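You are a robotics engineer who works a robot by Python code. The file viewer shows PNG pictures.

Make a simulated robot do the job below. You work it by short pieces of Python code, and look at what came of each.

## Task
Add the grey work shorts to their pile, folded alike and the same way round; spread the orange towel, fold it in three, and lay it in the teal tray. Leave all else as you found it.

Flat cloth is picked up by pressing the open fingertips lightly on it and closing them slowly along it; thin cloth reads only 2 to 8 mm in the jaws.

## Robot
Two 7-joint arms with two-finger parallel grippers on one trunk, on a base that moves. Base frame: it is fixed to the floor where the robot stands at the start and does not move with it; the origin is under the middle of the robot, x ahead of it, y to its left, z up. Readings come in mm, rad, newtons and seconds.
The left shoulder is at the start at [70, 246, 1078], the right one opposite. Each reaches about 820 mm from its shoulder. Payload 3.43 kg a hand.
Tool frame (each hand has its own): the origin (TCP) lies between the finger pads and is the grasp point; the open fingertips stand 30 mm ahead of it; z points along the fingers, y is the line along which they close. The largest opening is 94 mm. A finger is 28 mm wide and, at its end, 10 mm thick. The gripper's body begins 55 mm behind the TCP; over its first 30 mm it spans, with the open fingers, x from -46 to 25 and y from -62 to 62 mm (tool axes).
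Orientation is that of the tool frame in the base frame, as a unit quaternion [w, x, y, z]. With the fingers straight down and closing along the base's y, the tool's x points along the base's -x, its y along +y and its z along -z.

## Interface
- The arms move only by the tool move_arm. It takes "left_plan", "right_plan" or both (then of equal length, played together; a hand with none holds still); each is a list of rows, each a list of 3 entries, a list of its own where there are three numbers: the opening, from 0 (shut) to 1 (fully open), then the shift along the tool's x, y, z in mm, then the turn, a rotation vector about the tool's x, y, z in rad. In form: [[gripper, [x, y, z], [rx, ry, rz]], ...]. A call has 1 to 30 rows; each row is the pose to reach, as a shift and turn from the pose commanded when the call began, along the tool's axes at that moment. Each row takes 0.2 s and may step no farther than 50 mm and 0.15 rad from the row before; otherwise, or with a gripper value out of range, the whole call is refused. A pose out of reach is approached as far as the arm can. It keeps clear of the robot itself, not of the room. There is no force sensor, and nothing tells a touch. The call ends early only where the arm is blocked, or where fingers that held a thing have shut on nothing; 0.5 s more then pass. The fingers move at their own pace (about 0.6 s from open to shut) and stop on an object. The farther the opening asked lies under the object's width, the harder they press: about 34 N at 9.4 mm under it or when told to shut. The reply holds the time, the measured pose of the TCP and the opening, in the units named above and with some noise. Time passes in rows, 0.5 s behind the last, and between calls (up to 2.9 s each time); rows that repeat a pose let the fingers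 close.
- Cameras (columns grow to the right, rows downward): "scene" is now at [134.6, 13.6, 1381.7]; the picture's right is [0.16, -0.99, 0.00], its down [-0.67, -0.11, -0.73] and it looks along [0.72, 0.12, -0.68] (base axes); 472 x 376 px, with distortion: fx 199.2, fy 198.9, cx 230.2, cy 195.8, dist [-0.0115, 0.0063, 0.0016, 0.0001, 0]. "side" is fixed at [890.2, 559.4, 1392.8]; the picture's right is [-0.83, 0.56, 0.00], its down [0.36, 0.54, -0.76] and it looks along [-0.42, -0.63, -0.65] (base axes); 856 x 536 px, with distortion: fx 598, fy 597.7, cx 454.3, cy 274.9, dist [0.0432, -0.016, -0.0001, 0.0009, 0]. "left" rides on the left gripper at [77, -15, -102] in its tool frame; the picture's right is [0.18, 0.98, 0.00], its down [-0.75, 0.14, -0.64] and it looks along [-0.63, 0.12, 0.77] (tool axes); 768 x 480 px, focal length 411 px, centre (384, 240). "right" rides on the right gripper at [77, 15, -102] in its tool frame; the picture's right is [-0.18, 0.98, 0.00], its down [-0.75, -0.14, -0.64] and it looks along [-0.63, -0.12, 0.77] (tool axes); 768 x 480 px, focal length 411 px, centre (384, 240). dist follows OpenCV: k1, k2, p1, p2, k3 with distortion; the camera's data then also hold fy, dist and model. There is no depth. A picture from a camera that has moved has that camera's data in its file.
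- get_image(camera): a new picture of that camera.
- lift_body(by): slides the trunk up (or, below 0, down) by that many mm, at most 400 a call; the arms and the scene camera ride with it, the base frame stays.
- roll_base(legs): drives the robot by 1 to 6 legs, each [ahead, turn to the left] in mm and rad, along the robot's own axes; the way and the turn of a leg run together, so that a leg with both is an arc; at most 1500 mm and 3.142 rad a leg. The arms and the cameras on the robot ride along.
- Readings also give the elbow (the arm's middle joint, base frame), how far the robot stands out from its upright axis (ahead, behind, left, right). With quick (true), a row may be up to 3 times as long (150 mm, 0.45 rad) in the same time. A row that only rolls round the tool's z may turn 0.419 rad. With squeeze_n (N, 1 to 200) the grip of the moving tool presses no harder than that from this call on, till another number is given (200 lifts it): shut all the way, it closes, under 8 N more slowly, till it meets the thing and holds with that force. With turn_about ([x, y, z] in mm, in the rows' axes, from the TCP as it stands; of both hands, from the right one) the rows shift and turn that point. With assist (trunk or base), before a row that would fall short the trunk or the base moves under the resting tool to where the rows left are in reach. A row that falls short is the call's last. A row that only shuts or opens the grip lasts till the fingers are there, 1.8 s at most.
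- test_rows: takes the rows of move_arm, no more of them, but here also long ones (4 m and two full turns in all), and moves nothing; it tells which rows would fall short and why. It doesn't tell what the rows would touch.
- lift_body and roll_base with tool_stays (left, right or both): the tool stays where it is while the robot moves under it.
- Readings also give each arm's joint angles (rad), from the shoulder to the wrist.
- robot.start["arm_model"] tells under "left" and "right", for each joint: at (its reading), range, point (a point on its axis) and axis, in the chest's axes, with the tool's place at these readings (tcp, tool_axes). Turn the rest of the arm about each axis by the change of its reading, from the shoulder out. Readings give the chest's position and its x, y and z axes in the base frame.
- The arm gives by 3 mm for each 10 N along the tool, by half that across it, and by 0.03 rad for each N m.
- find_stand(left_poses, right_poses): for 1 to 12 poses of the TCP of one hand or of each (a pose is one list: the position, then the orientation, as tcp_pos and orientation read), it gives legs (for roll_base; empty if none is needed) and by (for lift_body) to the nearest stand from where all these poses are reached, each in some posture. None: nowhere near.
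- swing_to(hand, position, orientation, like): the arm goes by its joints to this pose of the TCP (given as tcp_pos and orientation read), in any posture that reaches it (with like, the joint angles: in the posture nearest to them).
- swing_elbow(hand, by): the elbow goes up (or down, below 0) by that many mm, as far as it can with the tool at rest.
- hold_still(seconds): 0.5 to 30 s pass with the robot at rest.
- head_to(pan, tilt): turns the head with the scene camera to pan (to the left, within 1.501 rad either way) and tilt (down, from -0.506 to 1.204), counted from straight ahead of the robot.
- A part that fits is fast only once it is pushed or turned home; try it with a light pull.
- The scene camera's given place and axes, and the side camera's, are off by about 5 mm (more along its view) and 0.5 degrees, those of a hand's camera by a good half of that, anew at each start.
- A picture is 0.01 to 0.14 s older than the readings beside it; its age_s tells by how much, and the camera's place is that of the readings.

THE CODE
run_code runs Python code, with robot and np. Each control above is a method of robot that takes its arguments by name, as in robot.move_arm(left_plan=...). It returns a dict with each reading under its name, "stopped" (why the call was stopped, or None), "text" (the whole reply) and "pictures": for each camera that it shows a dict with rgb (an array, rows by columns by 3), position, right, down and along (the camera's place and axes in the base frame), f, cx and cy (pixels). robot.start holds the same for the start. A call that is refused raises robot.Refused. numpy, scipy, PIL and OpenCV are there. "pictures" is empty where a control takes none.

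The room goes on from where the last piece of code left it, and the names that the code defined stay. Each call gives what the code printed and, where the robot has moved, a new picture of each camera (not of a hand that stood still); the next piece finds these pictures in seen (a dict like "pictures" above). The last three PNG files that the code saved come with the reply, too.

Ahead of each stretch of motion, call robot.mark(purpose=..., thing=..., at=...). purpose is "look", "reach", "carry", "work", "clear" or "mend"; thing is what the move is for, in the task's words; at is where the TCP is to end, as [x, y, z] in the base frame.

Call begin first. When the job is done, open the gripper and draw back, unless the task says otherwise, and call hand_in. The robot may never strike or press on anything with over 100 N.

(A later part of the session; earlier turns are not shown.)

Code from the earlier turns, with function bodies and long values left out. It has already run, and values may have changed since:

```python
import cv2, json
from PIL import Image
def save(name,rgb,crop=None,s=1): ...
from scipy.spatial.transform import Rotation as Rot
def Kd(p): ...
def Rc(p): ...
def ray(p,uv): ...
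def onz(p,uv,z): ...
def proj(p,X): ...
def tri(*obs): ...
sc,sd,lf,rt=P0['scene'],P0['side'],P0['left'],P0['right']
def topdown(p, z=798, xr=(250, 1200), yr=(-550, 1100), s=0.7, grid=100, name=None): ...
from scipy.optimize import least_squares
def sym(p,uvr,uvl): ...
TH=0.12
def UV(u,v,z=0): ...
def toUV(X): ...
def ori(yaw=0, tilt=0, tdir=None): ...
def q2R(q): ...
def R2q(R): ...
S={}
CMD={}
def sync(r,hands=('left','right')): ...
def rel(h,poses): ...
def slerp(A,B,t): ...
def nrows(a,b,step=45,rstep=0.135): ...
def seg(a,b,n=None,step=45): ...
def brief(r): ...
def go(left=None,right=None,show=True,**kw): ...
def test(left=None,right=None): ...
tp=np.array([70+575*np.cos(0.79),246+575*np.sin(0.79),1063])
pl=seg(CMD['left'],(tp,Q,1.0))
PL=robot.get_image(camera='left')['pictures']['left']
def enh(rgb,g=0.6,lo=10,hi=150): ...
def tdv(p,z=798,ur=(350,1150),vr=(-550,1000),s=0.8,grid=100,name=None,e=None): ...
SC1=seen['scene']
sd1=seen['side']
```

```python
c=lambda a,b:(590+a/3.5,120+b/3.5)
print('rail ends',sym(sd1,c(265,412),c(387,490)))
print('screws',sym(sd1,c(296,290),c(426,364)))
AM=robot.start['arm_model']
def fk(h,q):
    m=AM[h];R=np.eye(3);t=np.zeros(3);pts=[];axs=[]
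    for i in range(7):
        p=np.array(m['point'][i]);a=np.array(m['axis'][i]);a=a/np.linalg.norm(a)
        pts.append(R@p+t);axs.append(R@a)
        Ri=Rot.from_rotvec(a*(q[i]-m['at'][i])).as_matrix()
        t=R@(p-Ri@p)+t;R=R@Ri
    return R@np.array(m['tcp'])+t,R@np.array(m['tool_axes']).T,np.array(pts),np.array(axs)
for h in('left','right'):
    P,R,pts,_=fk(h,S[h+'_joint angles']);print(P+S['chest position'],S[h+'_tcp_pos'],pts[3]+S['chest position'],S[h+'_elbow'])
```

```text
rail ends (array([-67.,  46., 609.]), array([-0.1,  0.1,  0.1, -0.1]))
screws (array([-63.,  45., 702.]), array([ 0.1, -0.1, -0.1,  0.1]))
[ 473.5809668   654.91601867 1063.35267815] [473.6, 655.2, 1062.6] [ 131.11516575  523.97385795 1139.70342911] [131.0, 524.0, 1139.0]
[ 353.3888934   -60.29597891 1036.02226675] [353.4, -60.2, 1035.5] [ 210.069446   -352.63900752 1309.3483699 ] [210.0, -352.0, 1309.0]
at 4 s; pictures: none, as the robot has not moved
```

```python
def segdist(a,b,c_,d,n=8):
    t=np.linspace(0,1,n)[:,None];A=a+(b-a)*t;B=c_+(d-c_)*t
    return np.min(np.linalg.norm(A[:,None]-B[None],axis=-1))
def boxd(P):
    lo=np.array([-60,-160,-170]);hi=np.array([121,160,110])
    return np.linalg.norm(np.maximum(0,np.maximum(lo-P,P-hi)),axis=-1)
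def links(h,q):
    P,R,pts,_=fk(h,q); return [(pts[1],pts[3]),(pts[3],pts[5]),(pts[5],P-R[:,2]*55)]
def torsoclr(h,q):
    L=links(h,q);t=np.linspace(0,1,8)[:,None]
    return min(boxd(L[0][0]+(L[0][1]-L[0][0])*(0.35+0.65*t)).min(),boxd(L[1][0]+(L[1][1]-L[1][0])*t).min(),boxd(L[2][0]+(L[2][1]-L[2][0])*t).min())
def ik(h,P,Q,q0=None):
    m=AM[h];rg=np.array(m['range']);q0=np.array(m['at'] if q0 is None else q0);q0=np.clip(q0,rg[:,0]+.04,rg[:,1]-.04)
    def f(q):
        p,R,pts,_=fk(h,q)
        return np.r_[p-P,200*(Rot.from_matrix(R)*Q.inv()).as_rotvec(),0.7*(q-q0),0.3*max(0,75-torsoclr(h,q))]
    s=least_squares(f,q0,bounds=(rg[:,0]+.03,rg[:,1]-.03),max_nfev=40)
    return s.x,np.linalg.norm(s.fun[:6])
def toChest(B,uvz,Q):
    # B=(u,v,h,chest z) in table frame; Q in table frame
    Rz=Rot.from_euler('z',-B[2]);return Rz.apply(np.array(uvz,float)-[B[0],B[1],B[3]]),Rz*Q
def chk(B,L=None,Rr=None,qs=None):
    qs=dict(qs or {});out=[]
    for h,x in(('left',L),('right',Rr)):
        if x is None: continue
        P,Q=toChest(B,*x);q,e=ik(h,P,Q,qs.get(h));qs[h]=q
        out.append(f"{h[0]} P{P.round(0)} err{e:.0f} clr{torsoclr(h,q):.0f} q{q.round(2)}")
    if L and Rr:
        out.append('arms %.0f'%min(segdist(*a,*b) for a in links('left',qs['left']) for b in links('right',qs['right'])))
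    print(' | '.join(out));return qs
d=np.radians
for B in [(285,100,d(-10),1078),(270,80,d(-10),1078),(285,100,d(-20),1078)]:
    print(B)
    qs=chk(B,((525,-105,830),ori(0)),((800,-330,950),ori(0,0.3)))
    qs=chk(B,((525,70,930),ori(0)),((945,5,830),ori(0,0.3)),qs)
    qs=chk(B,((540,200,1100),ori(0)),((930,100,980),ori(0,0.45)),qs)
    B2=(B[0],B[1],d(45),1078)
    qs=chk(B2,((540,200,1100),ori(0)),((930,100,980),ori(0,0.45)),qs)
    qs=chk(B2,((525,480,840),ori(0,0.6,-np.pi/2)),((940,375,840),ori(0,0.4,-0.9)),qs)
```

```text
(285, 100, np.float64(-0.17453292519943295), 1078)
l P[ 272. -160. -248.] err0 clr74 q[ 1.55 -0.19  1.43  1.7  -1.09 -1.72  2.59] | r P[ 582. -334. -128.] err0 clr165 q[ 2.32  0.95  0.74  1.64 -0.91 -1.28  0.69] | arms 227
l P[ 242.   12. -148.] err0 clr121 q[ 1.79  0.4   1.58  2.37 -0.79 -1.8   2.7 ] | r P[ 666.   21. -248.] err0 clr80 q[ 1.72 -0.14  0.9   0.74 -0.8  -1.17  0.95] | arms 216
l P[234. 143.  22.] err0 clr113 q[ 2.21  0.95  1.83  2.39  0.07 -2.23  2.55] | r P[635. 112. -98.] err0 clr73 q[ 1.73 -0.18  1.55  0.8  -1.28 -1.6   1.31] | arms 280
l P[ 251. -110.   22.] err0 clr82 q[ 1.95 -0.06  1.93  1.73 -0.29 -2.3   1.96] | r P[ 456. -456.  -98.] err0 clr188 q[ 1.77  1.57  1.59  2.08 -1.24 -2.    1.91] | arms 240
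l P[ 438.   99. -238.] err0 clr145 q[ 0.99  0.69  2.08  1.7  -0.72 -2.03  0.83] | r P[ 658. -269. -238.] err0 clr119 q[ 1.49  0.32  1.51  0.76 -1.21 -2.05  1.92] | arms 391
(270, 80, np.float64(-0.17453292519943295), 1078)
l P[ 283. -138. -248.] err0 clr75 q[ 1.82 -0.17  1.27  1.77 -0.98 -1.41  2.44] | r P[ 593. -312. -128.] err0 clr159 q[ 2.3   0.87  0.73  1.61 -0.89 -1.24  0.7 ] | arms 246
l P[ 253.   34. -148.] err0 clr128 q[ 2.08  0.48  1.38  2.4  -0.77 -1.53  2.45] | r P[ 678.   43. -248.] err1 clr69 q[ 1.49 -0.23  1.42  0.44 -1.24 -1.4   0.94] | arms 206
l P[245. 165.  22.] err0 clr124 q[ 2.5   1.05  1.52  2.39  0.06 -2.16  2.33] | r P[647. 134. -98.] err2 clr58 q[ 1.69 -0.34  1.65  0.54 -1.37 -1.6   1.2 ] | arms 262
l P[ 276. -106.   22.] err0 clr85 q[ 2.15  0.02  1.75  1.69 -0.28 -2.05  1.65] | r P[ 481. -453.  -98.] err0 clr186 q[ 1.72  1.49  1.63  2.   -1.25 -1.99  1.91] | arms 261
l P[ 463.  103. -238.] err0 clr148 q[ 1.28  0.71  1.72  1.59 -0.62 -1.81  0.61] | r P[ 682. -265. -238.] err0 clr96 q[ 1.47  0.06  1.56  0.27 -1.32 -1.96  1.65] | arms 369
(285, 100, np.float64(-0.3490658503988659), 1078)
l P[ 296. -111. -248.] err0 clr75 q[ 2.   -0.14  1.15  1.84 -0.9  -1.2   2.47] | r P[ 631. -228. -128.] err0 clr141 q[ 2.18  0.61  0.81  1.43 -0.76 -1.19  0.55] | arms 260
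l P[ 236.   54. -148.] err3 clr116 q[ 2.24  0.51  1.29  2.48 -0.73 -1.4   2.55] | r P[ 653.  136. -248.] err18 clr56 q[ 1.44 -0.37  1.55  0.41 -1.41 -1.35  0.86] | arms 184
l P[205. 181.  22.] err1 clr88 q[ 2.64  1.15  1.5   2.48  0.2  -2.19  2.54] | r P[606. 221. -98.] err24 clr55 q[ 1.72 -0.37  1.58  0.7  -1.34 -1.46  1.17] | arms 265
l P[ 251. -110.   22.] err0 clr83 q[ 2.23  0.02  1.72  1.73 -0.25 -1.96  1.63] | r P[ 456. -456.  -98.] err0 clr188 q[ 1.75  1.57  1.61  2.08 -1.24 -2.    1.91] | arms 240
l P[ 438.   99. -238.] err0 clr152 q[ 1.37  0.77  1.6   1.7  -0.62 -1.69  0.59] | r P[ 658. -269. -238.] err0 clr119 q[ 1.49  0.32  1.52  0.76 -1.21 -2.06  1.92] | arms 391
at 4 s; pictures: none, as the robot has not moved
```

```python
def simlegs(legs,st):
    x,y,h=st
    for a,t in legs:
        c_=a*np.sinc(t/2/np.pi);x+=c_*np.cos(h+t/2);y+=c_*np.sin(h+t/2);h+=t
    return np.array([x,y,h])
def two_arcs(u,v,h,sign=1):
    st=S['robot x, y, heading'];T=np.r_[UV(u,v)[:2],h+TH];D=np.linalg.norm(T[:2]-st[:2])
    f=lambda q:(simlegs([[q[0],q[1]],[q[0],T[2]-st[2]-q[1]]],st)-T)[:2]
    s=least_squares(f,[sign*D/2,0.0]);a,t=s.x
    return [[float(a),float(t)],[float(a),float(T[2]-st[2]-t)]]
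legs=two_arcs(280,20,0);print(legs)
robot.mark(purpose="reach",thing="grey work shorts",at=[float(a) for a in UV(525,-100,830)])
r=robot.roll_base(legs=legs);sync(r);brief(r)
r=robot.lift_body(by=70);sync(r)
r=robot.head_to(pan=0.1,tilt=0.95);sync(r);brief(r)
```

```text
[[141.09873421525702, 0.31813278048758953], [141.09873421525702, -0.19913278048758953]]
t 7.1 stopped None
  left uv [ 748.9  681.4 1063.5] open 94.0 q [2.599, 1.351, 0.822, 1.203, -0.951, -2.012, 1.148] elb [ 408.4  547.  1140. ]
  right uv [ 635.9  -34.8 1035.8] open 94.0 q [2.658, 0.459, 1.0, 2.079, -0.262, -1.482, 1.602] elb [ 497.2 -328.9 1310. ]
  base [277.4, 52.0, 0.13] chest [277.5, 55.3, 1077.5]
t 10.0 stopped None
  left uv [ 749.9  681.1 1133.1] open 94.0 q [2.59, 1.353, 0.834, 1.204, -0.953, -2.014, 1.15] elb [ 408.4  547.  1209. ]
  right uv [ 636.6  -34.7 1105.4] open 94.0 q [2.656, 0.461, 1.002, 2.079, -0.262, -1.482, 1.604] elb [ 497.2 -328.9 1380. ]
  base [277.4, 52.0, 0.13] chest [278.4, 55.4, 1147.7]
at 10 s; pictures: scene, right, left, side
```

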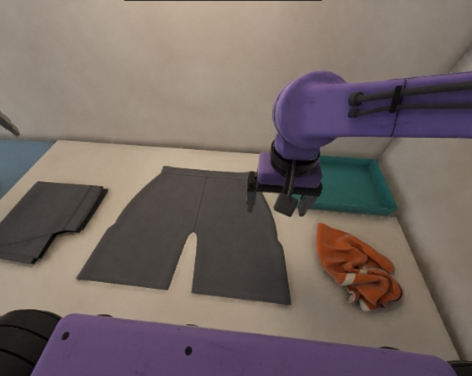

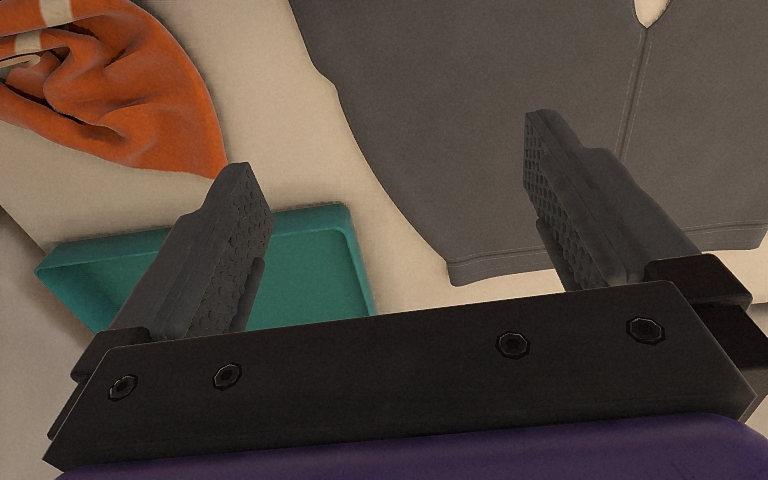

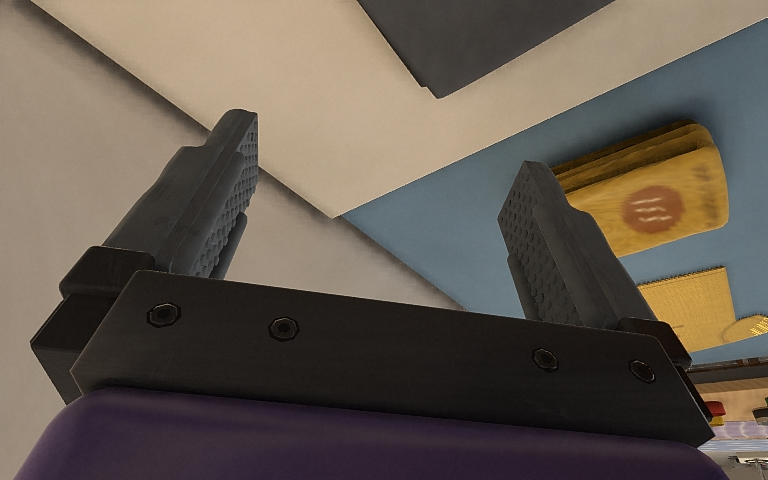

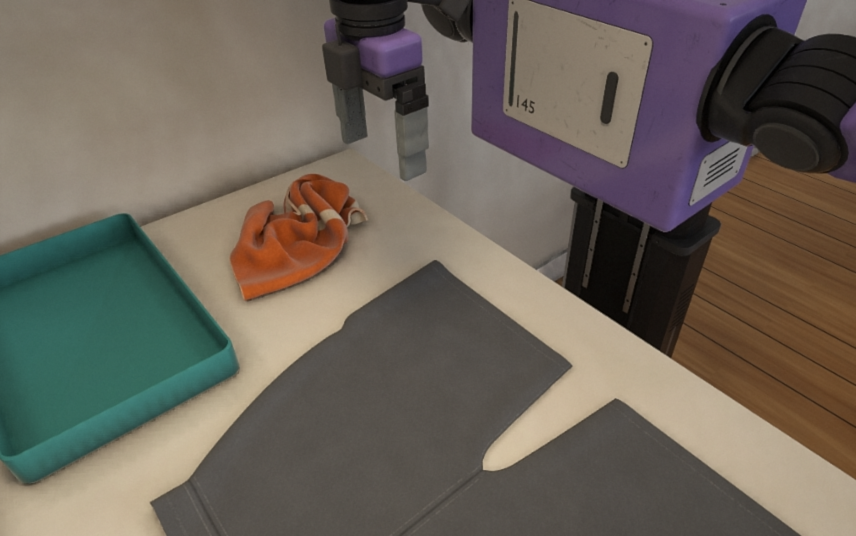

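```python
R2=seen['right'];sd2=seen['side'];SC2=seen['scene'];L2=seen['left']
def T3(*o):
    X,e=tri(*o);return toUV(X),e
print('crotch',T3((R2,(647,29)),(sd2,(484,469))))
print('waist R',T3((R2,(452,287)),(sd2,(150,502))))
print('waist R band',T3((R2,(446,261)),(sd2,(190,479))))
print('hip notch',T3((R2,(335,88)),(sd2,(343,328))))
print('waist L',toUV(onz(R2,(768,248),801)),toUV(onz(SC2,(163,166),801)))
print('hem L',toUV(onz(SC2,(76,279),800)),'hem R',toUV(onz(SC2,(291,304),800)))
print('pile corner',T3((L2,(438,98)),(PL,(384,250))))
print('table corner',T3((L2,(333,218)),(SC2,(57,140.5))))
def O(yaw=0,tilt=0,tdir=None): return ori(yaw+TH,tilt,None if tdir is None else tdir+TH)
def PZ(u,v,z,Q,g): return (UV(u,v,z),Q,g)
def both(la,ra,step=45):
    # la, ra: lists of key poses, same count
    L=[];R_=[];a=CMD['left'];b=CMD['right']
    for x,y in zip(la,ra):
        n=max(nrows(a,x,step),nrows(b,y,step));L+=seg(a,x,n);R_+=seg(b,y,n);a,b=x,y
    return L,R_
def one(h,keys,step=45):
    L=[];a=CMD[h]
    for x in keys: L+=seg(a,x,None,step);a=x
    return L
QL=O(-0.6);QR=O(0,0.33)
L,R_=both([PZ(560,-10,930,QL,0.6),PZ(520,-98,832,QL,0.6)],[PZ(925,0,900,QR,0.6),PZ(948,8,832,QR,0.6)])
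print(len(L));t=test(L,R_)
```

```text
crotch (array([688.9, 196.2, 801.2]), [0.1, 0.1])
waist R (array([978.4,   1.7, 813.8]), [2.2, 2.2])
waist R band (array([937.3,  -2.7, 805. ]), [1.6, 1.6])
hip notch (array([689.8, -91.1, 801.3]), [2.8, 2.8])
waist L [991.8 412.9 801. ] [985.2 391.7 801. ]
hem L [499.1 510.8 800. ] hem R [ 503.4 -131.9  800. ]
pile corner (array([827. , 849.5, 824.8]), [0.2, 0.2])
table corner (array([1091. ,  956.2,  807.8]), [0.3, 0.3])
21
every row is in reach
at 10 s; pictures: scene, side
```

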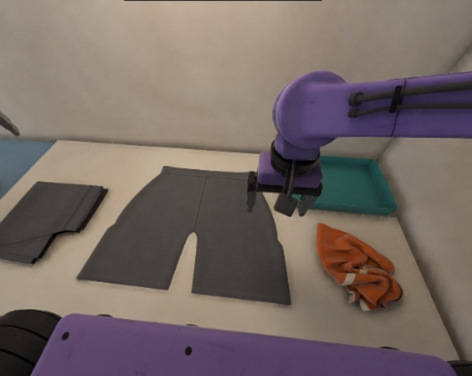

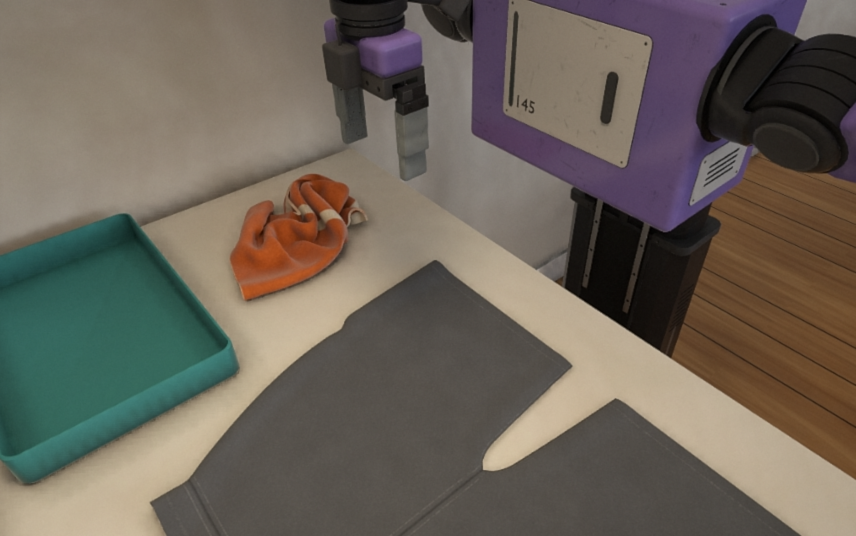

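```python
def armgap():
    return min(segdist(*a,*b,n=20) for a in links('left',S['left_joint angles']) for b in links('right',S['right_joint angles']))
robot.mark(purpose="reach",thing="grey work shorts, right waist and hem corners",at=[float(a) for a in UV(520,-98,830)])
L,R_=both([PZ(535,-50,895,QL,0.55)],[PZ(935,3,880,QR,0.55)])
r=go(L,R_);print('gap',armgap())
```

```text
t 14.6 stopped None
  left uv [535.3 -50.7 895.4] open 51.1 q [1.916, -0.028, 1.208, 2.058, -1.051, -1.286, 1.733] elb [ 625.7  235.8 1236. ]
  right uv [934.8   2.3 879.9] open 51.1 q [1.824, -0.012, 0.784, 1.044, -0.916, -1.009, 1.225] elb [ 640.1 -196.  1200. ]
  base [277.4, 52.0, 0.13] chest [278.7, 54.8, 1148.0]
gap 182.69356964076974
at 15 s; pictures: scene, right, left, side
```

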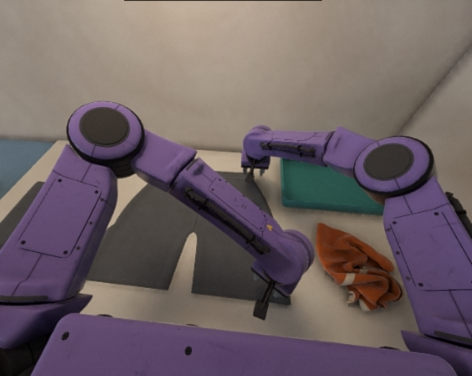

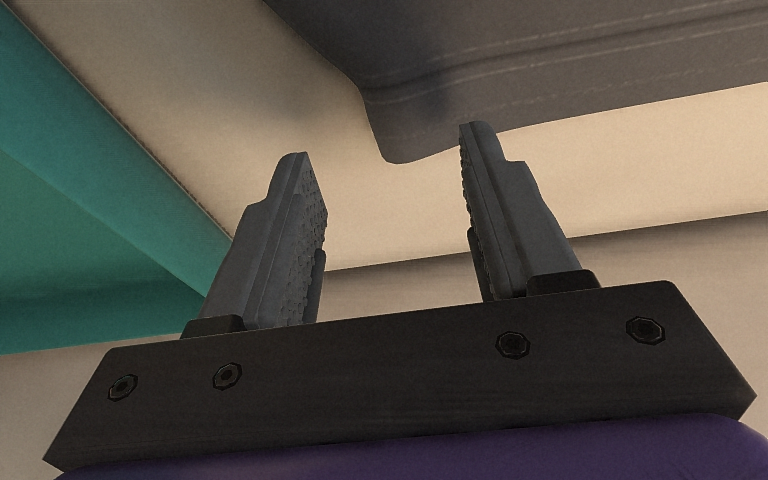

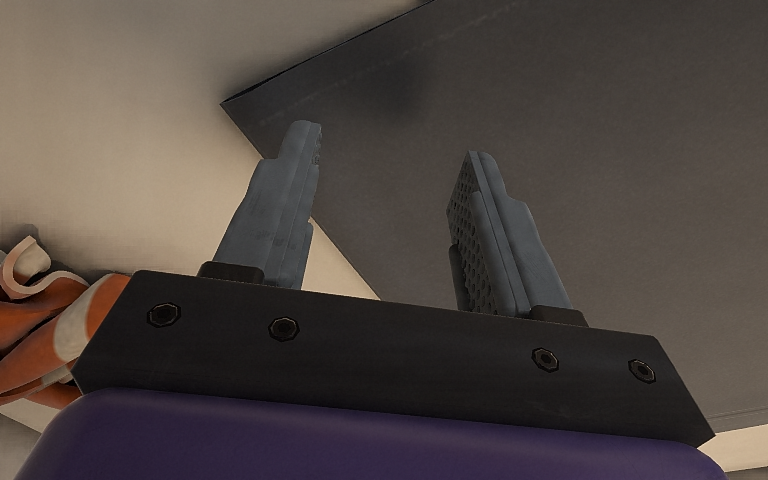

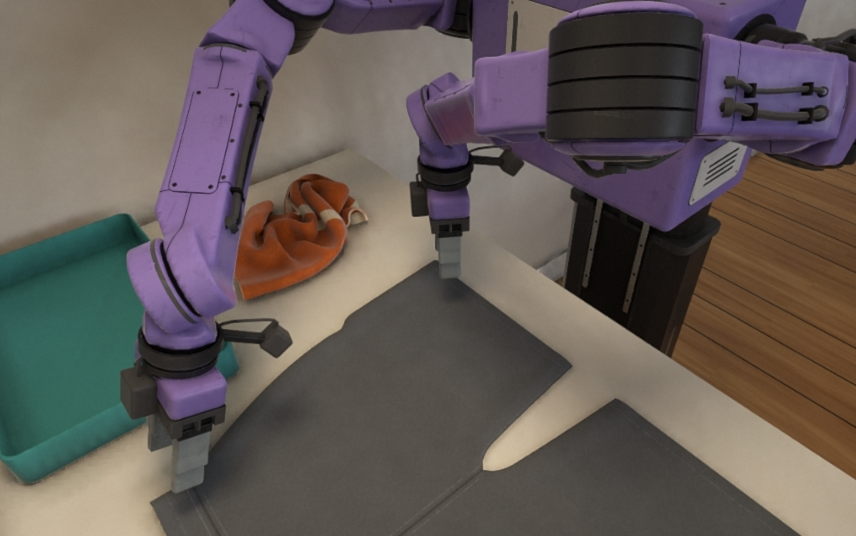

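```python
R3=seen['right'];L3=seen['left'];sd3=seen['side']
print('hem corner',T3((L3,(220,103)),(rt,(412,203))),T3((L3,(220,103)),(sd2,(437,260))))
print('waist corner',T3((R3,(390,162)),(R2,(454,287))),T3((R3,(386,160)),(sd2,(150,502))))
print('band start',T3((R3,(361,90)),(R2,(446,261))),T3((R3,(361,90)),(sd2,(190,479))))
print('tray near-left foot',toUV(onz(R3,(0,0),798)),toUV(onz(R3,(232,236),798)))
tdv(R3,803,(850,1050),(-100,150),3,25,'a.png',(0.8,10,190))
tdv(L3,800,(450,650),(-200,50),3,25,'b.png',(0.8,10,190))
save('c.png',enh(L3['rgb'],0.7,10,150),(190,0,450,180),4);
```

```text
hem corner (array([ 501.7, -123.6,  797.8]), [1.5, 1.5]) (array([ 499.6, -117.4,  806. ]), [3.1, 3.1])
waist corner (array([972.2,   2.3, 821. ]), [0.9, 0.9]) (array([9.779e+02, 6.000e-01, 8.115e+02]), [1.4, 1.4])
band start (array([942.6,  -4.1, 802.2]), [0.8, 0.8]) (array([937.7,  -2.2, 806.8]), [2.4, 2.4])
tray near-left foot [ 882.6 -118.4  798. ] [1042.6 -115.9  798. ]
at 15 s; pictures: a.png, b.png, c.png
```

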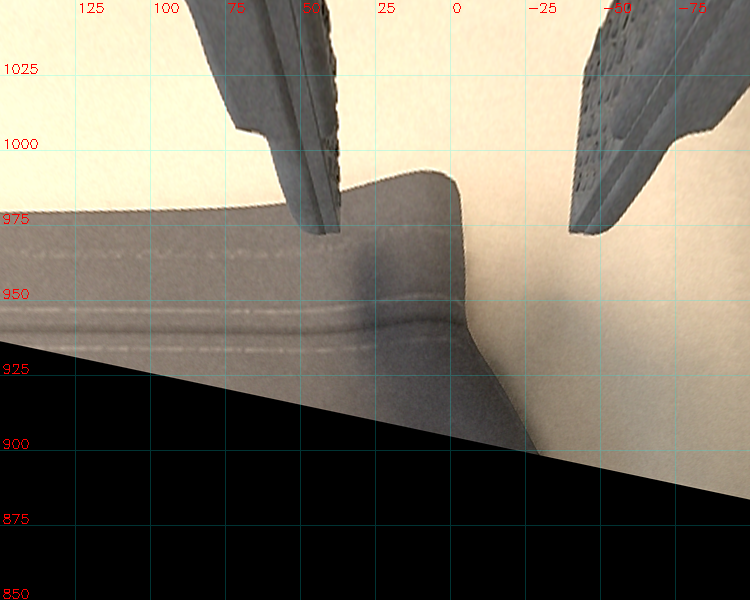

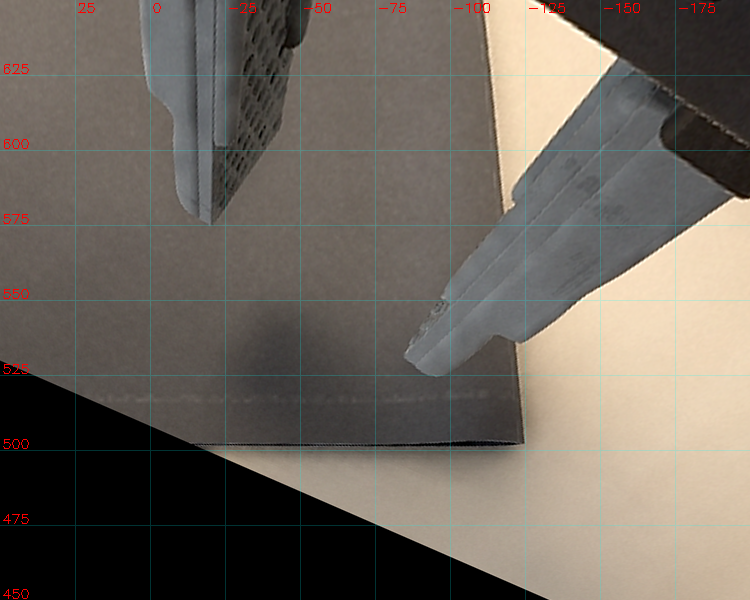

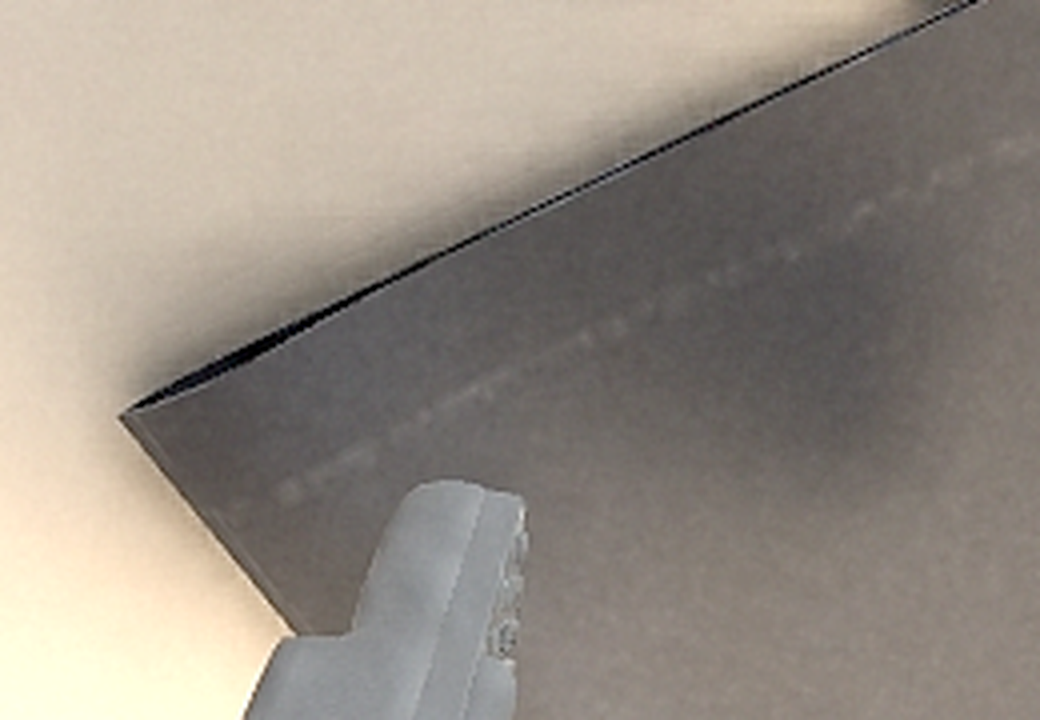

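```python
QR=O(0,0.2)
zt=798
L,R_=both([PZ(517,-105,850,QL,0.55),PZ(517,-105,zt+30+4,QL,0.55),PZ(517,-105,zt+30,QL,0.55)],[PZ(953,17,852,QR,0.55),PZ(953,17,zt+32+4,QR,0.55),PZ(953,17,zt+32,QR,0.55)],step=35)
r=go(L,R_);print('gap',armgap())
```

```text
t 16.0 stopped None
  left uv [ 516.8 -106.   832. ] open 51.1 q [1.777, -0.283, 1.122, 1.826, -1.15, -1.225, 1.77] elb [ 619.2  165.1 1190. ]
  right uv [953.   16.6 834.8] open 50.8 q [1.491, -0.227, 0.878, 0.389, -0.712, -1.283, 0.956] elb [ 629.4 -134.3 1107. ]
  base [277.4, 52.0, 0.13] chest [276.6, 54.8, 1147.6]
gap 113.63863909606629
at 16 s; pictures: scene, right, left, side
```

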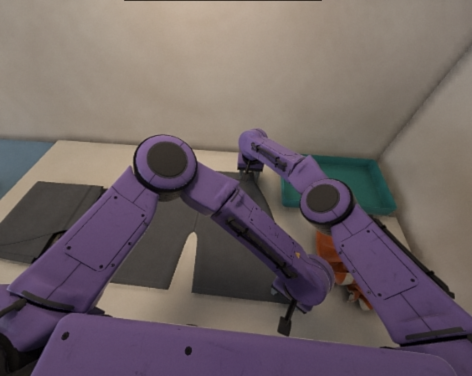

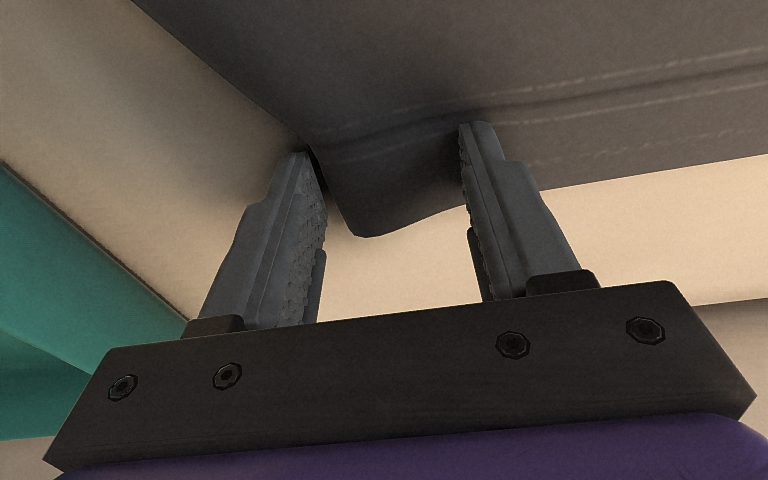

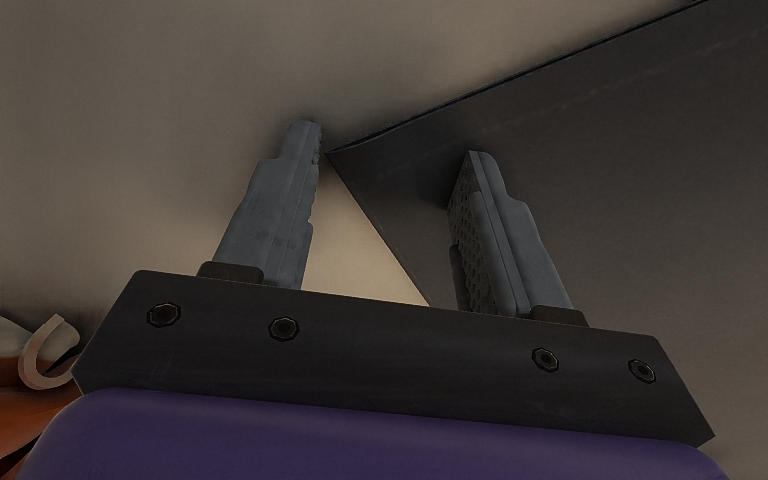

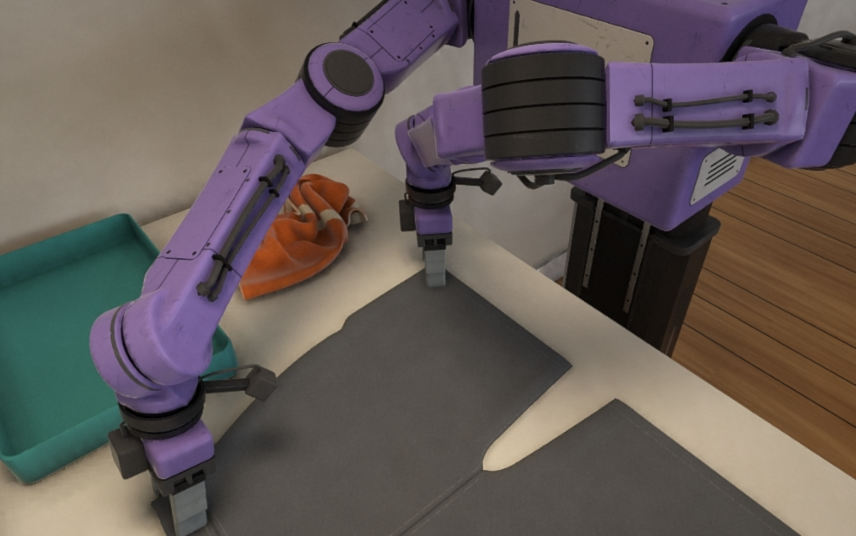

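```python
robot.mark(purpose="reach",thing="grey work shorts, pinch the corners",at=[float(a) for a in UV(521,-99,829)])
L=seg(PZ(517,-105,829.5,QL,0.55),PZ(522,-98,829.5,QL,0.0),7);L+=[L[-1]]*2
R_=seg(PZ(953,17,832,QR,0.55),PZ(953,24,832,QR,0.0),7);R_+=[R_[-1]]*2
r=go(L,R_);print('gap',armgap())
```

```text
t 17.9 stopped None
  left uv [521.  -99.7 832.4] open 4.0 q [1.785, -0.257, 1.115, 1.85, -1.166, -1.208, 1.765] elb [ 621.   171.9 1193. ]
  right uv [952.7  23.1 835.4] open 7.9 q [1.442, -0.293, 0.885, 0.25, -0.695, -1.337, 0.923] elb [ 620.7 -115.1 1094. ]
  base [277.4, 52.0, 0.13] chest [276.9, 54.9, 1147.2]
gap 99.33201037901554
at 18 s; pictures: scene, right, left, side
```

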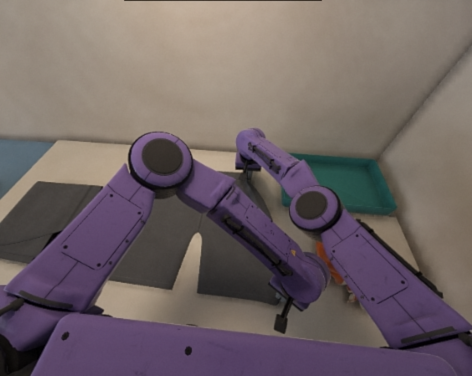

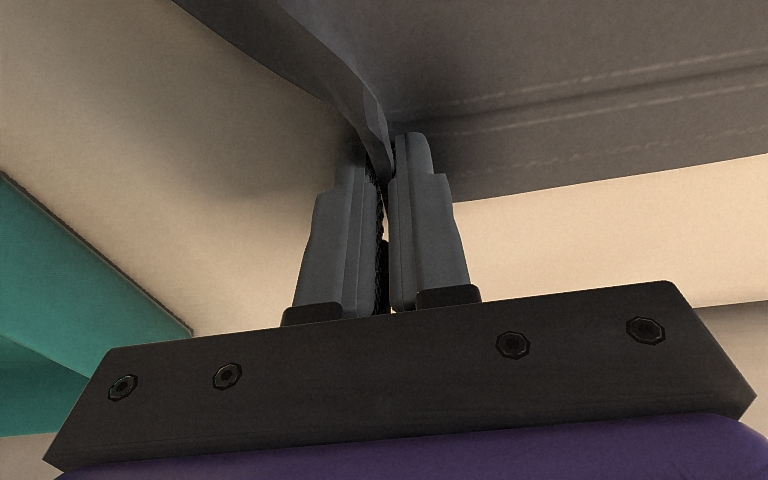

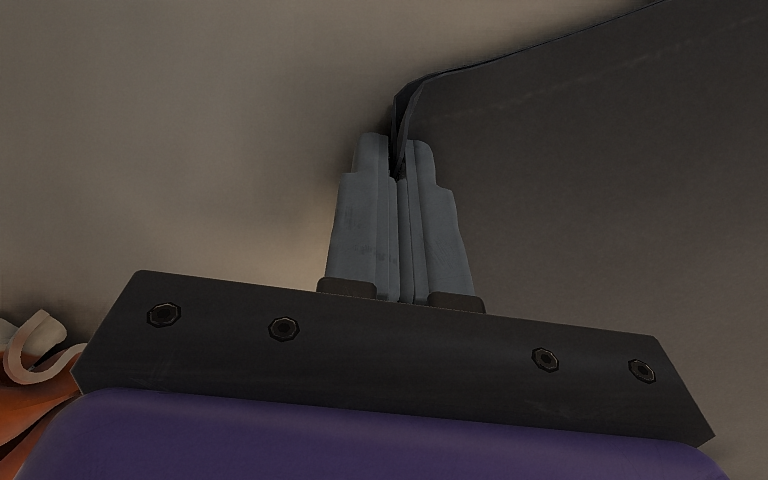

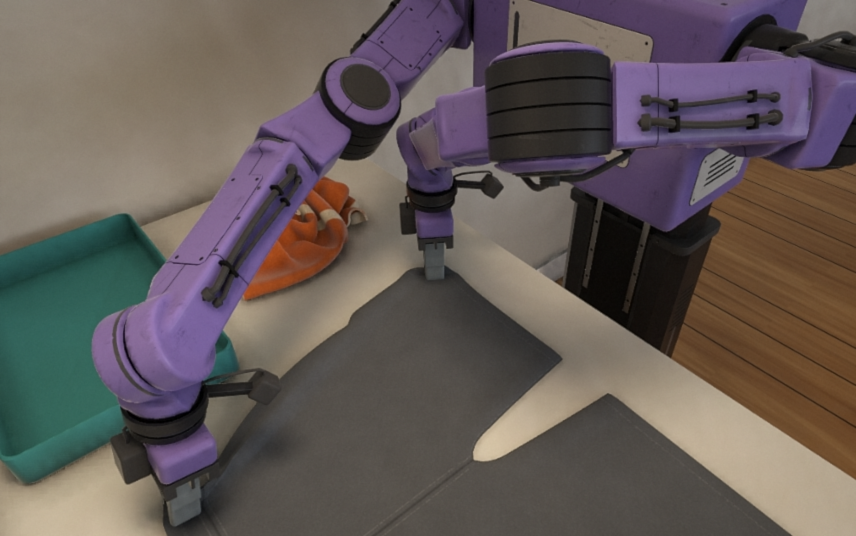

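```python
sd4=seen['side'];SC4=seen['scene']
for n,uv in [('crotch',(474,459)),('Rin',(563,358)),('Lin',(609,394)),('seam',(368,535))]: print(n,toUV(onz(sd4,uv,802)))
for n,uv in [('crotch',(484,469)),('Rin',(572,366)),('Lin',(617,399)),('seam',(396,535))]: print('old',n,toUV(onz(sd2,uv,802)))
tdv(sd4,802,(400,1050),(-200,600),1.3,50,'a.png',(0.9,10,190))
tdv(sd2,802,(400,1050),(-200,600),1.3,50,'b.png',(0.9,10,190));
```

```text
crotch [689.4 180.2 802. ]
Rin [501.5 146.2 802. ]
Lin [503.2 221.6 802. ]
seam [827.2 173.8 802. ]
old crotch [689.4 196.5 802. ]
old Rin [503.1 162.7 802. ]
old Lin [501.9 232.7 802. ]
old seam [806.1 192.2 802. ]
at 18 s; pictures: a.png, b.png
```

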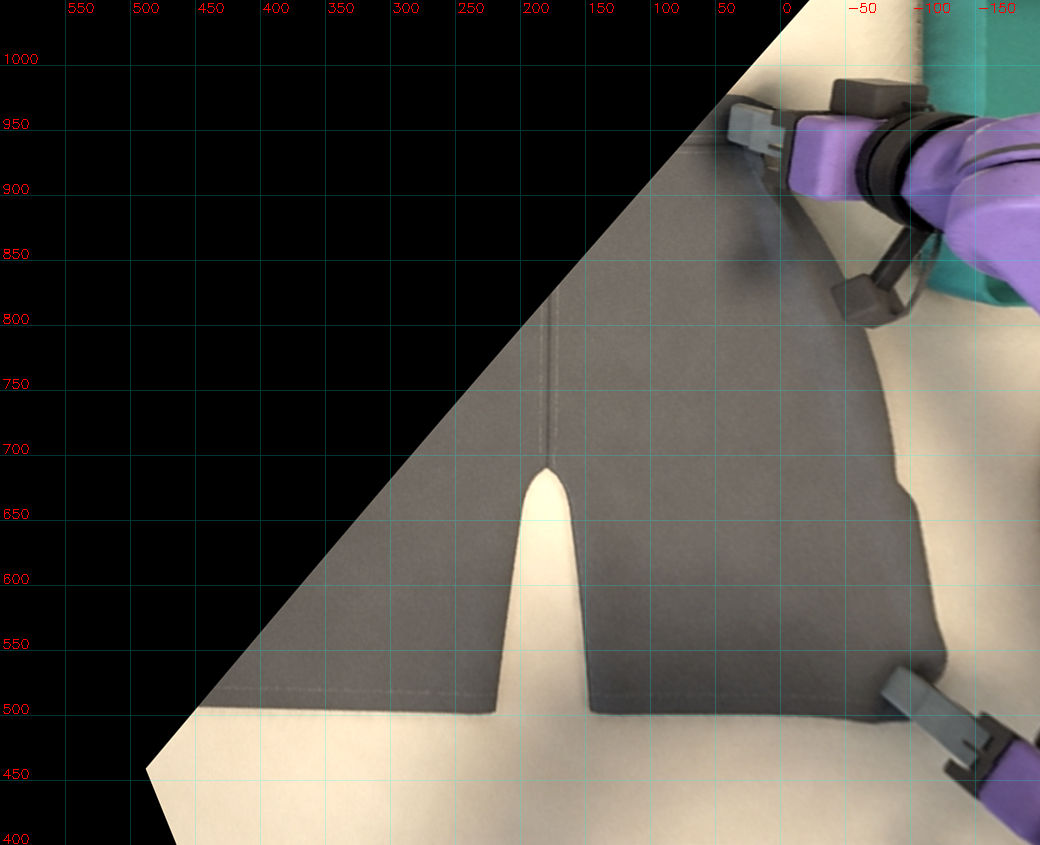

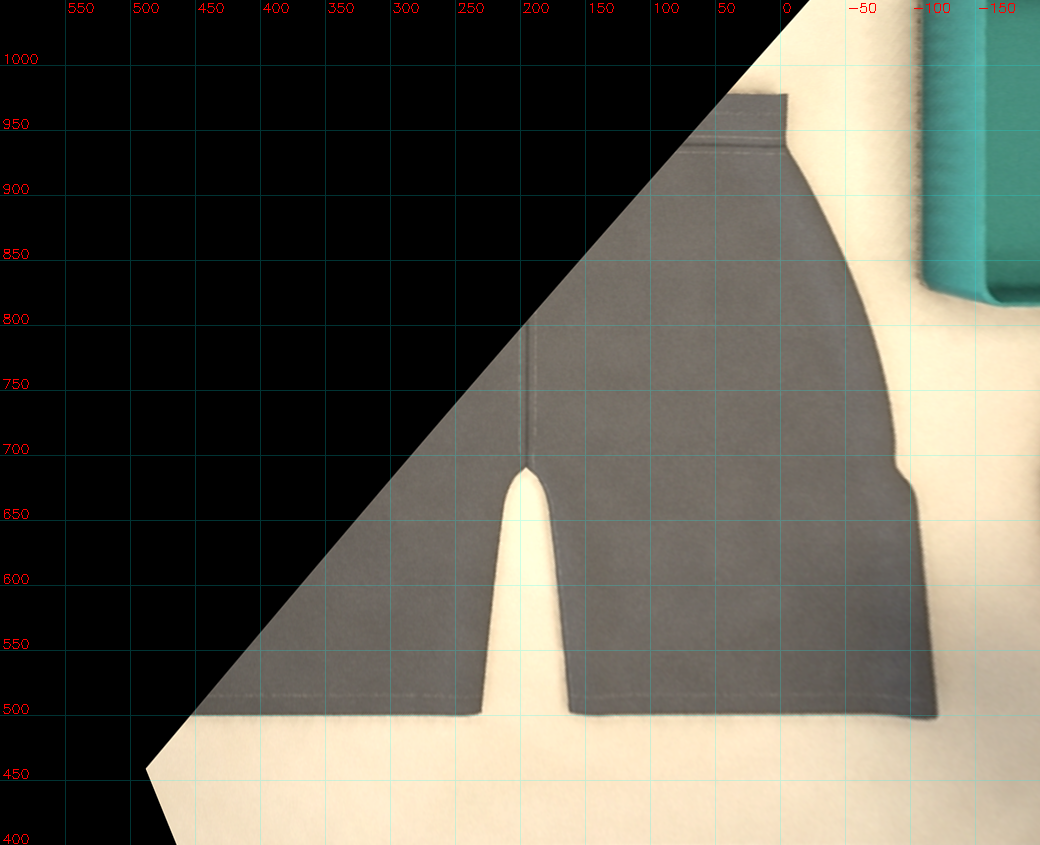

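```python
def TIP(u,v,z,Q,g): return (UV(u,v,z)-Q.apply([0,0,30]),Q,g)
def simpath(L,R_,B=None,qs=None,every=1):
    if B is None:
        c_=S['chest position'];B=(c_[0],c_[1],S['robot x, y, heading'][2],c_[2])
    qs=dict(qs or {h:S[h+'_joint angles'] for h in('left','right')})
    n=len(L or R_)
    for i in list(range(0,n,every))+([n-1] if (n-1)%every else []):
        o=[]
        for h,pl in(('left',L),('right',R_)):
            if not pl: continue
            P,Q=toChest(B,pl[i][0],pl[i][1]);q,e=ik(h,P,Q,qs[h]);qs[h]=q
            cam=P+Q.apply([77,-15 if h=='left' else 15,-102])
            o.append(f"{h[0]} {P.round(0)} e{e:.0f} clr{torsoclr(h,q):.0f} cam{boxd(cam):.0f} q{q.round(1)}")
        print(i,' | '.join(o),'gap %.0f'%min(segdist(*a,*b,n=15) for a in links('left',qs['left']) for b in links('right',qs['right'])))
    return qs
la=[TIP(523,-60,830,O(-0.6),0),TIP(527,0,915,O(-0.6),0),TIP(533,85,1010,O(-0.6),0),TIP(538,190,1062,O(-0.6),0)]
ra=[TIP(957,24,815,O(0,0.33),0),TIP(955,35,855,O(0,0.42),0),TIP(952,65,895,O(0,0.48,0.1),0),TIP(948,110,925,O(0,0.52,0.2),0)]
L,R_=both(la,ra,step=35)
qs=simpath(L,R_);t=test(L,R_)
c_=S['chest position']
for hh in (0.5,1.0):
    simpath(L[-1:],R_[-1:],(c_[0],c_[1],TH+hh,c_[2]),qs)
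```

```text
0 l [ 240. -103. -302.] e0 clr75 cam56 q[ 1.8 -0.2  1.1  1.9 -1.2 -1.2  1.8] | r [ 669.   -4. -310.] e0 clr77 cam451 q[ 1.6 -0.2  0.8  0.6 -0.8 -1.1  1.1] gap 140
1 l [ 241.  -84. -287.] e0 clr81 cam50 q[ 1.8 -0.1  1.2  2.  -1.2 -1.2  1.8] | r [ 666.   -4. -304.] e0 clr81 cam443 q[ 1.7 -0.1  0.8  0.8 -0.9 -1.   1.1] gap 160
2 l [ 242.  -64. -259.] e0 clr88 cam50 q[ 1.9 -0.   1.2  2.1 -1.1 -1.3  1.8] | r [ 664.   -0. -291.] e0 clr82 cam439 q[ 1.7 -0.1  0.8  0.9 -0.9 -1.   1.2] gap 167
3 l [ 244.  -44. -231.] e0 clr96 cam51 q[ 2.   0.1  1.2  2.2 -1.  -1.3  1.8] | r [ 663.    3. -278.] e0 clr82 cam434 q[ 1.8 -0.1  0.7  0.9 -0.9 -1.   1.2] gap 177
4 l [ 245.  -24. -202.] e0 clr104 cam53 q[ 2.   0.2  1.3  2.3 -0.9 -1.4  1.7] | r [ 661.    7. -265.] e0 clr82 cam430 q[ 1.8 -0.1  0.7  1.  -0.9 -1.   1.3] gap 190
5 l [ 247.   -3. -178.] e0 clr112 cam54 q[ 2.1  0.3  1.3  2.3 -0.9 -1.4  1.7] | r [ 660.   14. -255.] e0 clr81 cam427 q[ 1.8 -0.1  0.7  1.  -0.9 -0.9  1.3] gap 206
6 l [ 249.   19. -155.] e0 clr121 cam56 q[ 2.1  0.4  1.3  2.4 -0.8 -1.4  1.7] | r [ 659.   21. -245.] e0 clr80 cam425 q[ 1.9 -0.1  0.7  1.  -1.  -0.9  1.3] gap 220
7 l [ 250.   40. -131.] e0 clr129 cam58 q[ 2.2  0.5  1.4  2.4 -0.7 -1.5  1.6] | r [ 658.   29. -235.] e0 clr80 cam423 q[ 1.9 -0.1  0.7  1.  -1.  -0.9  1.3] gap 231
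8 l [ 252.   61. -107.] e0 clr131 cam59 q[ 2.2  0.6  1.4  2.4 -0.6 -1.6  1.6] | r [ 657.   36. -226.] e0 clr79 cam421 q[ 1.9 -0.1  0.8  1.  -1.  -0.9  1.3] gap 242
9 l [254.  87. -94.] e0 clr133 cam61 q[ 2.3  0.7  1.4  2.5 -0.5 -1.7  1.5] | r [ 656.   47. -218.] e0 clr77 cam419 q[ 1.9 -0.2  0.8  1.  -1.  -0.9  1.4] gap 254
10 l [255. 114. -81.] e7 clr139 cam62 q[ 2.1  0.8  1.6  2.5 -0.4 -1.9  1.6] | r [ 655.   57. -211.] e0 clr75 cam418 q[ 1.9 -0.2  0.8  1.  -0.9 -0.9  1.4] gap 260
11 l [257. 140. -68.] e11 clr144 cam65 q[ 1.9  0.9  1.8  2.5 -0.3 -2.1  1.7] | r [ 654.   68. -204.] e0 clr75 cam416 q[ 1.9 -0.2  0.8  1.  -1.  -0.9  1.4] gap 270
12 l [258. 166. -55.] e13 clr147 cam76 q[ 1.8  1.   1.9  2.5 -0.2 -2.3  1.8] | r [ 653.   79. -196.] e0 clr75 cam415 q[ 1.9 -0.2  0.9  1.  -1.  -1.   1.4] gap 282
left hand would fall short: row 12, 13 (row 12: joint 4 at its end (1 is at the shoulder); short by 30.0 mm and 0.0 rad; the last pose is in reach with the trunk moved by -50.0 mm; with assist the robot looks for a place from which the rows are in reach)
0 l [306.  25. -55.] e0 clr128 cam137 q[ 1.7  0.4  1.9  2.2 -0.4 -2.4  1.6] | r [ 613. -237. -196.] e0 clr121 cam393 q[ 2.3  0.4  0.4  1.7 -1.3 -0.7  1.8] gap 310
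0 l [ 281. -125.  -55.] e0 clr82 cam147 q[ 1.7 -0.1  1.9  1.7 -0.5 -2.3  1.2] | r [ 424. -502. -196.] e0 clr107 cam343 q[ 2.7  0.1 -0.6  2.2 -1.  -0.   1.5] gap 198
at 18 s; pictures: scene, side
```

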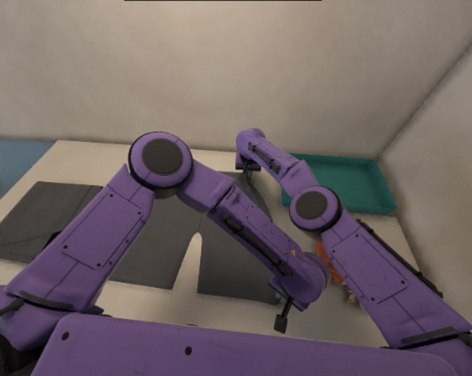

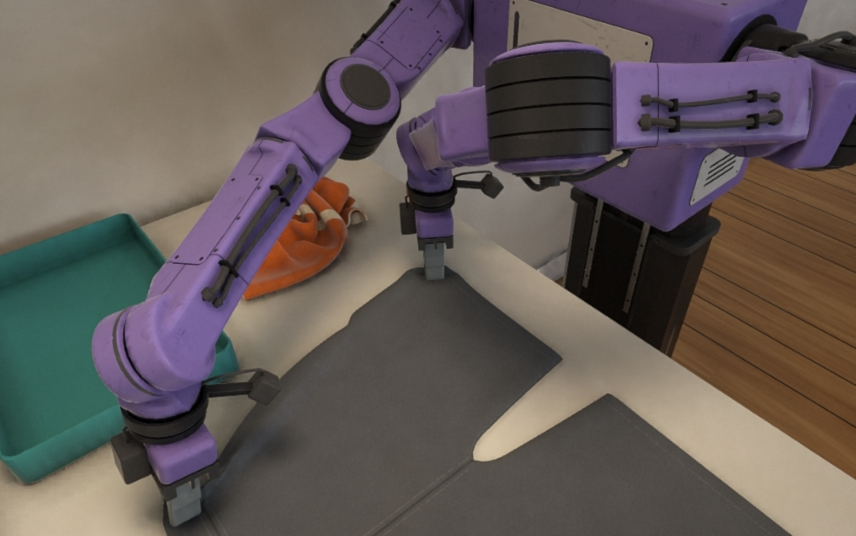

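```python
la=[TIP(523,-60,830,O(-0.6),0),TIP(527,0,915,O(-0.6,0.1,2.2),0),TIP(533,70,990,O(-0.6,0.18,2.2),0),TIP(538,140,1042,O(-0.6,0.25,2.2),0)]
ra=[TIP(957,24,815,O(0,0.33),0),TIP(955,35,855,O(0,0.42),0),TIP(953,60,890,O(0,0.46,0.1),0),TIP(950,95,915,O(0,0.48,0.15),0)]
L,R_=both(la,ra,step=32)
qs=simpath(L,R_,every=4);t=test(L,R_)
for hh in (0.3,0.6,0.92):
    qs=simpath(L[-1:],R_[-1:],(c_[0],c_[1],TH+hh,c_[2]),qs)
if t['text'].startswith('every'):
    robot.mark(purpose="work",thing="grey work shorts, fold leg on leg",at=[float(a) for a in L[-1][0]])
    r=go(L,R_);print('gap',armgap())
```

```text
0 l [ 240. -103. -302.] e0 clr75 cam56 q[ 1.8 -0.2  1.1  1.9 -1.2 -1.2  1.8] | r [ 669.   -4. -310.] e0 clr77 cam451 q[ 1.6 -0.2  0.8  0.6 -0.8 -1.1  1.1] gap 140
4 l [ 245.  -41. -224.] e0 clr95 cam57 q[ 2.   0.1  1.3  2.1 -0.9 -1.4  1.7] | r [ 662.    4. -275.] e0 clr82 cam433 q[ 1.8 -0.1  0.7  0.9 -0.9 -1.   1.2] gap 167
8 l [ 253.   25. -146.] e0 clr116 cam70 q[ 2.1  0.3  1.3  2.3 -0.6 -1.6  1.6] | r [ 659.   25. -239.] e0 clr80 cam425 q[ 1.9 -0.1  0.8  1.  -0.9 -0.9  1.3] gap 191
12 l [262. 110. -76.] e0 clr141 cam85 q[ 2.3  0.7  1.3  2.3 -0.2 -1.9  1.5] | r [ 656.   65. -206.] e0 clr75 cam419 q[ 1.9 -0.2  0.8  0.9 -0.9 -1.   1.3] gap 224
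every row is in reach
0 l [283.  31. -76.] e0 clr115 cam111 q[ 2.2  0.3  1.4  2.1 -0.3 -1.9  1.4] | r [ 647. -125. -206.] e0 clr105 cam418 q[ 2.1  0.2  0.6  1.4 -1.1 -0.8  1.6] gap 237
0 l [279. -54. -76.] e0 clr87 cam117 q[ 2.1  0.   1.5  1.9 -0.3 -2.   1.2] | r [ 581. -311. -206.] e0 clr129 cam378 q[ 2.4  0.4  0.2  1.8 -1.2 -0.7  1.8] gap 234
0 l [ 248. -139.  -76.] e1 clr62 cam100 q[ 1.8 -0.3  1.7  1.6 -0.4 -2.4  1.4] | r [ 454. -478. -206.] e0 clr141 cam349 q[ 2.8  0.5 -0.3  2.1 -1.4 -0.5  1.9] gap 176
t 21.1 stopped None
  left uv [ 543.   133.9 1071.3] open 4.0 q [2.342, 0.654, 1.311, 2.346, -0.227, -1.888, 1.518] elb [ 530.6  424.5 1314. ]
  right uv [936.6  92.7 941.8] open 4.3 q [1.909, -0.192, 0.799, 0.962, -0.911, -0.977, 1.342] elb [ 626.1 -145.  1221. ]
  base [277.4, 52.0, 0.13] chest [278.9, 55.1, 1147.5]
gap 222.1637125598599
at 21 s; pictures: scene, right, left, side
```

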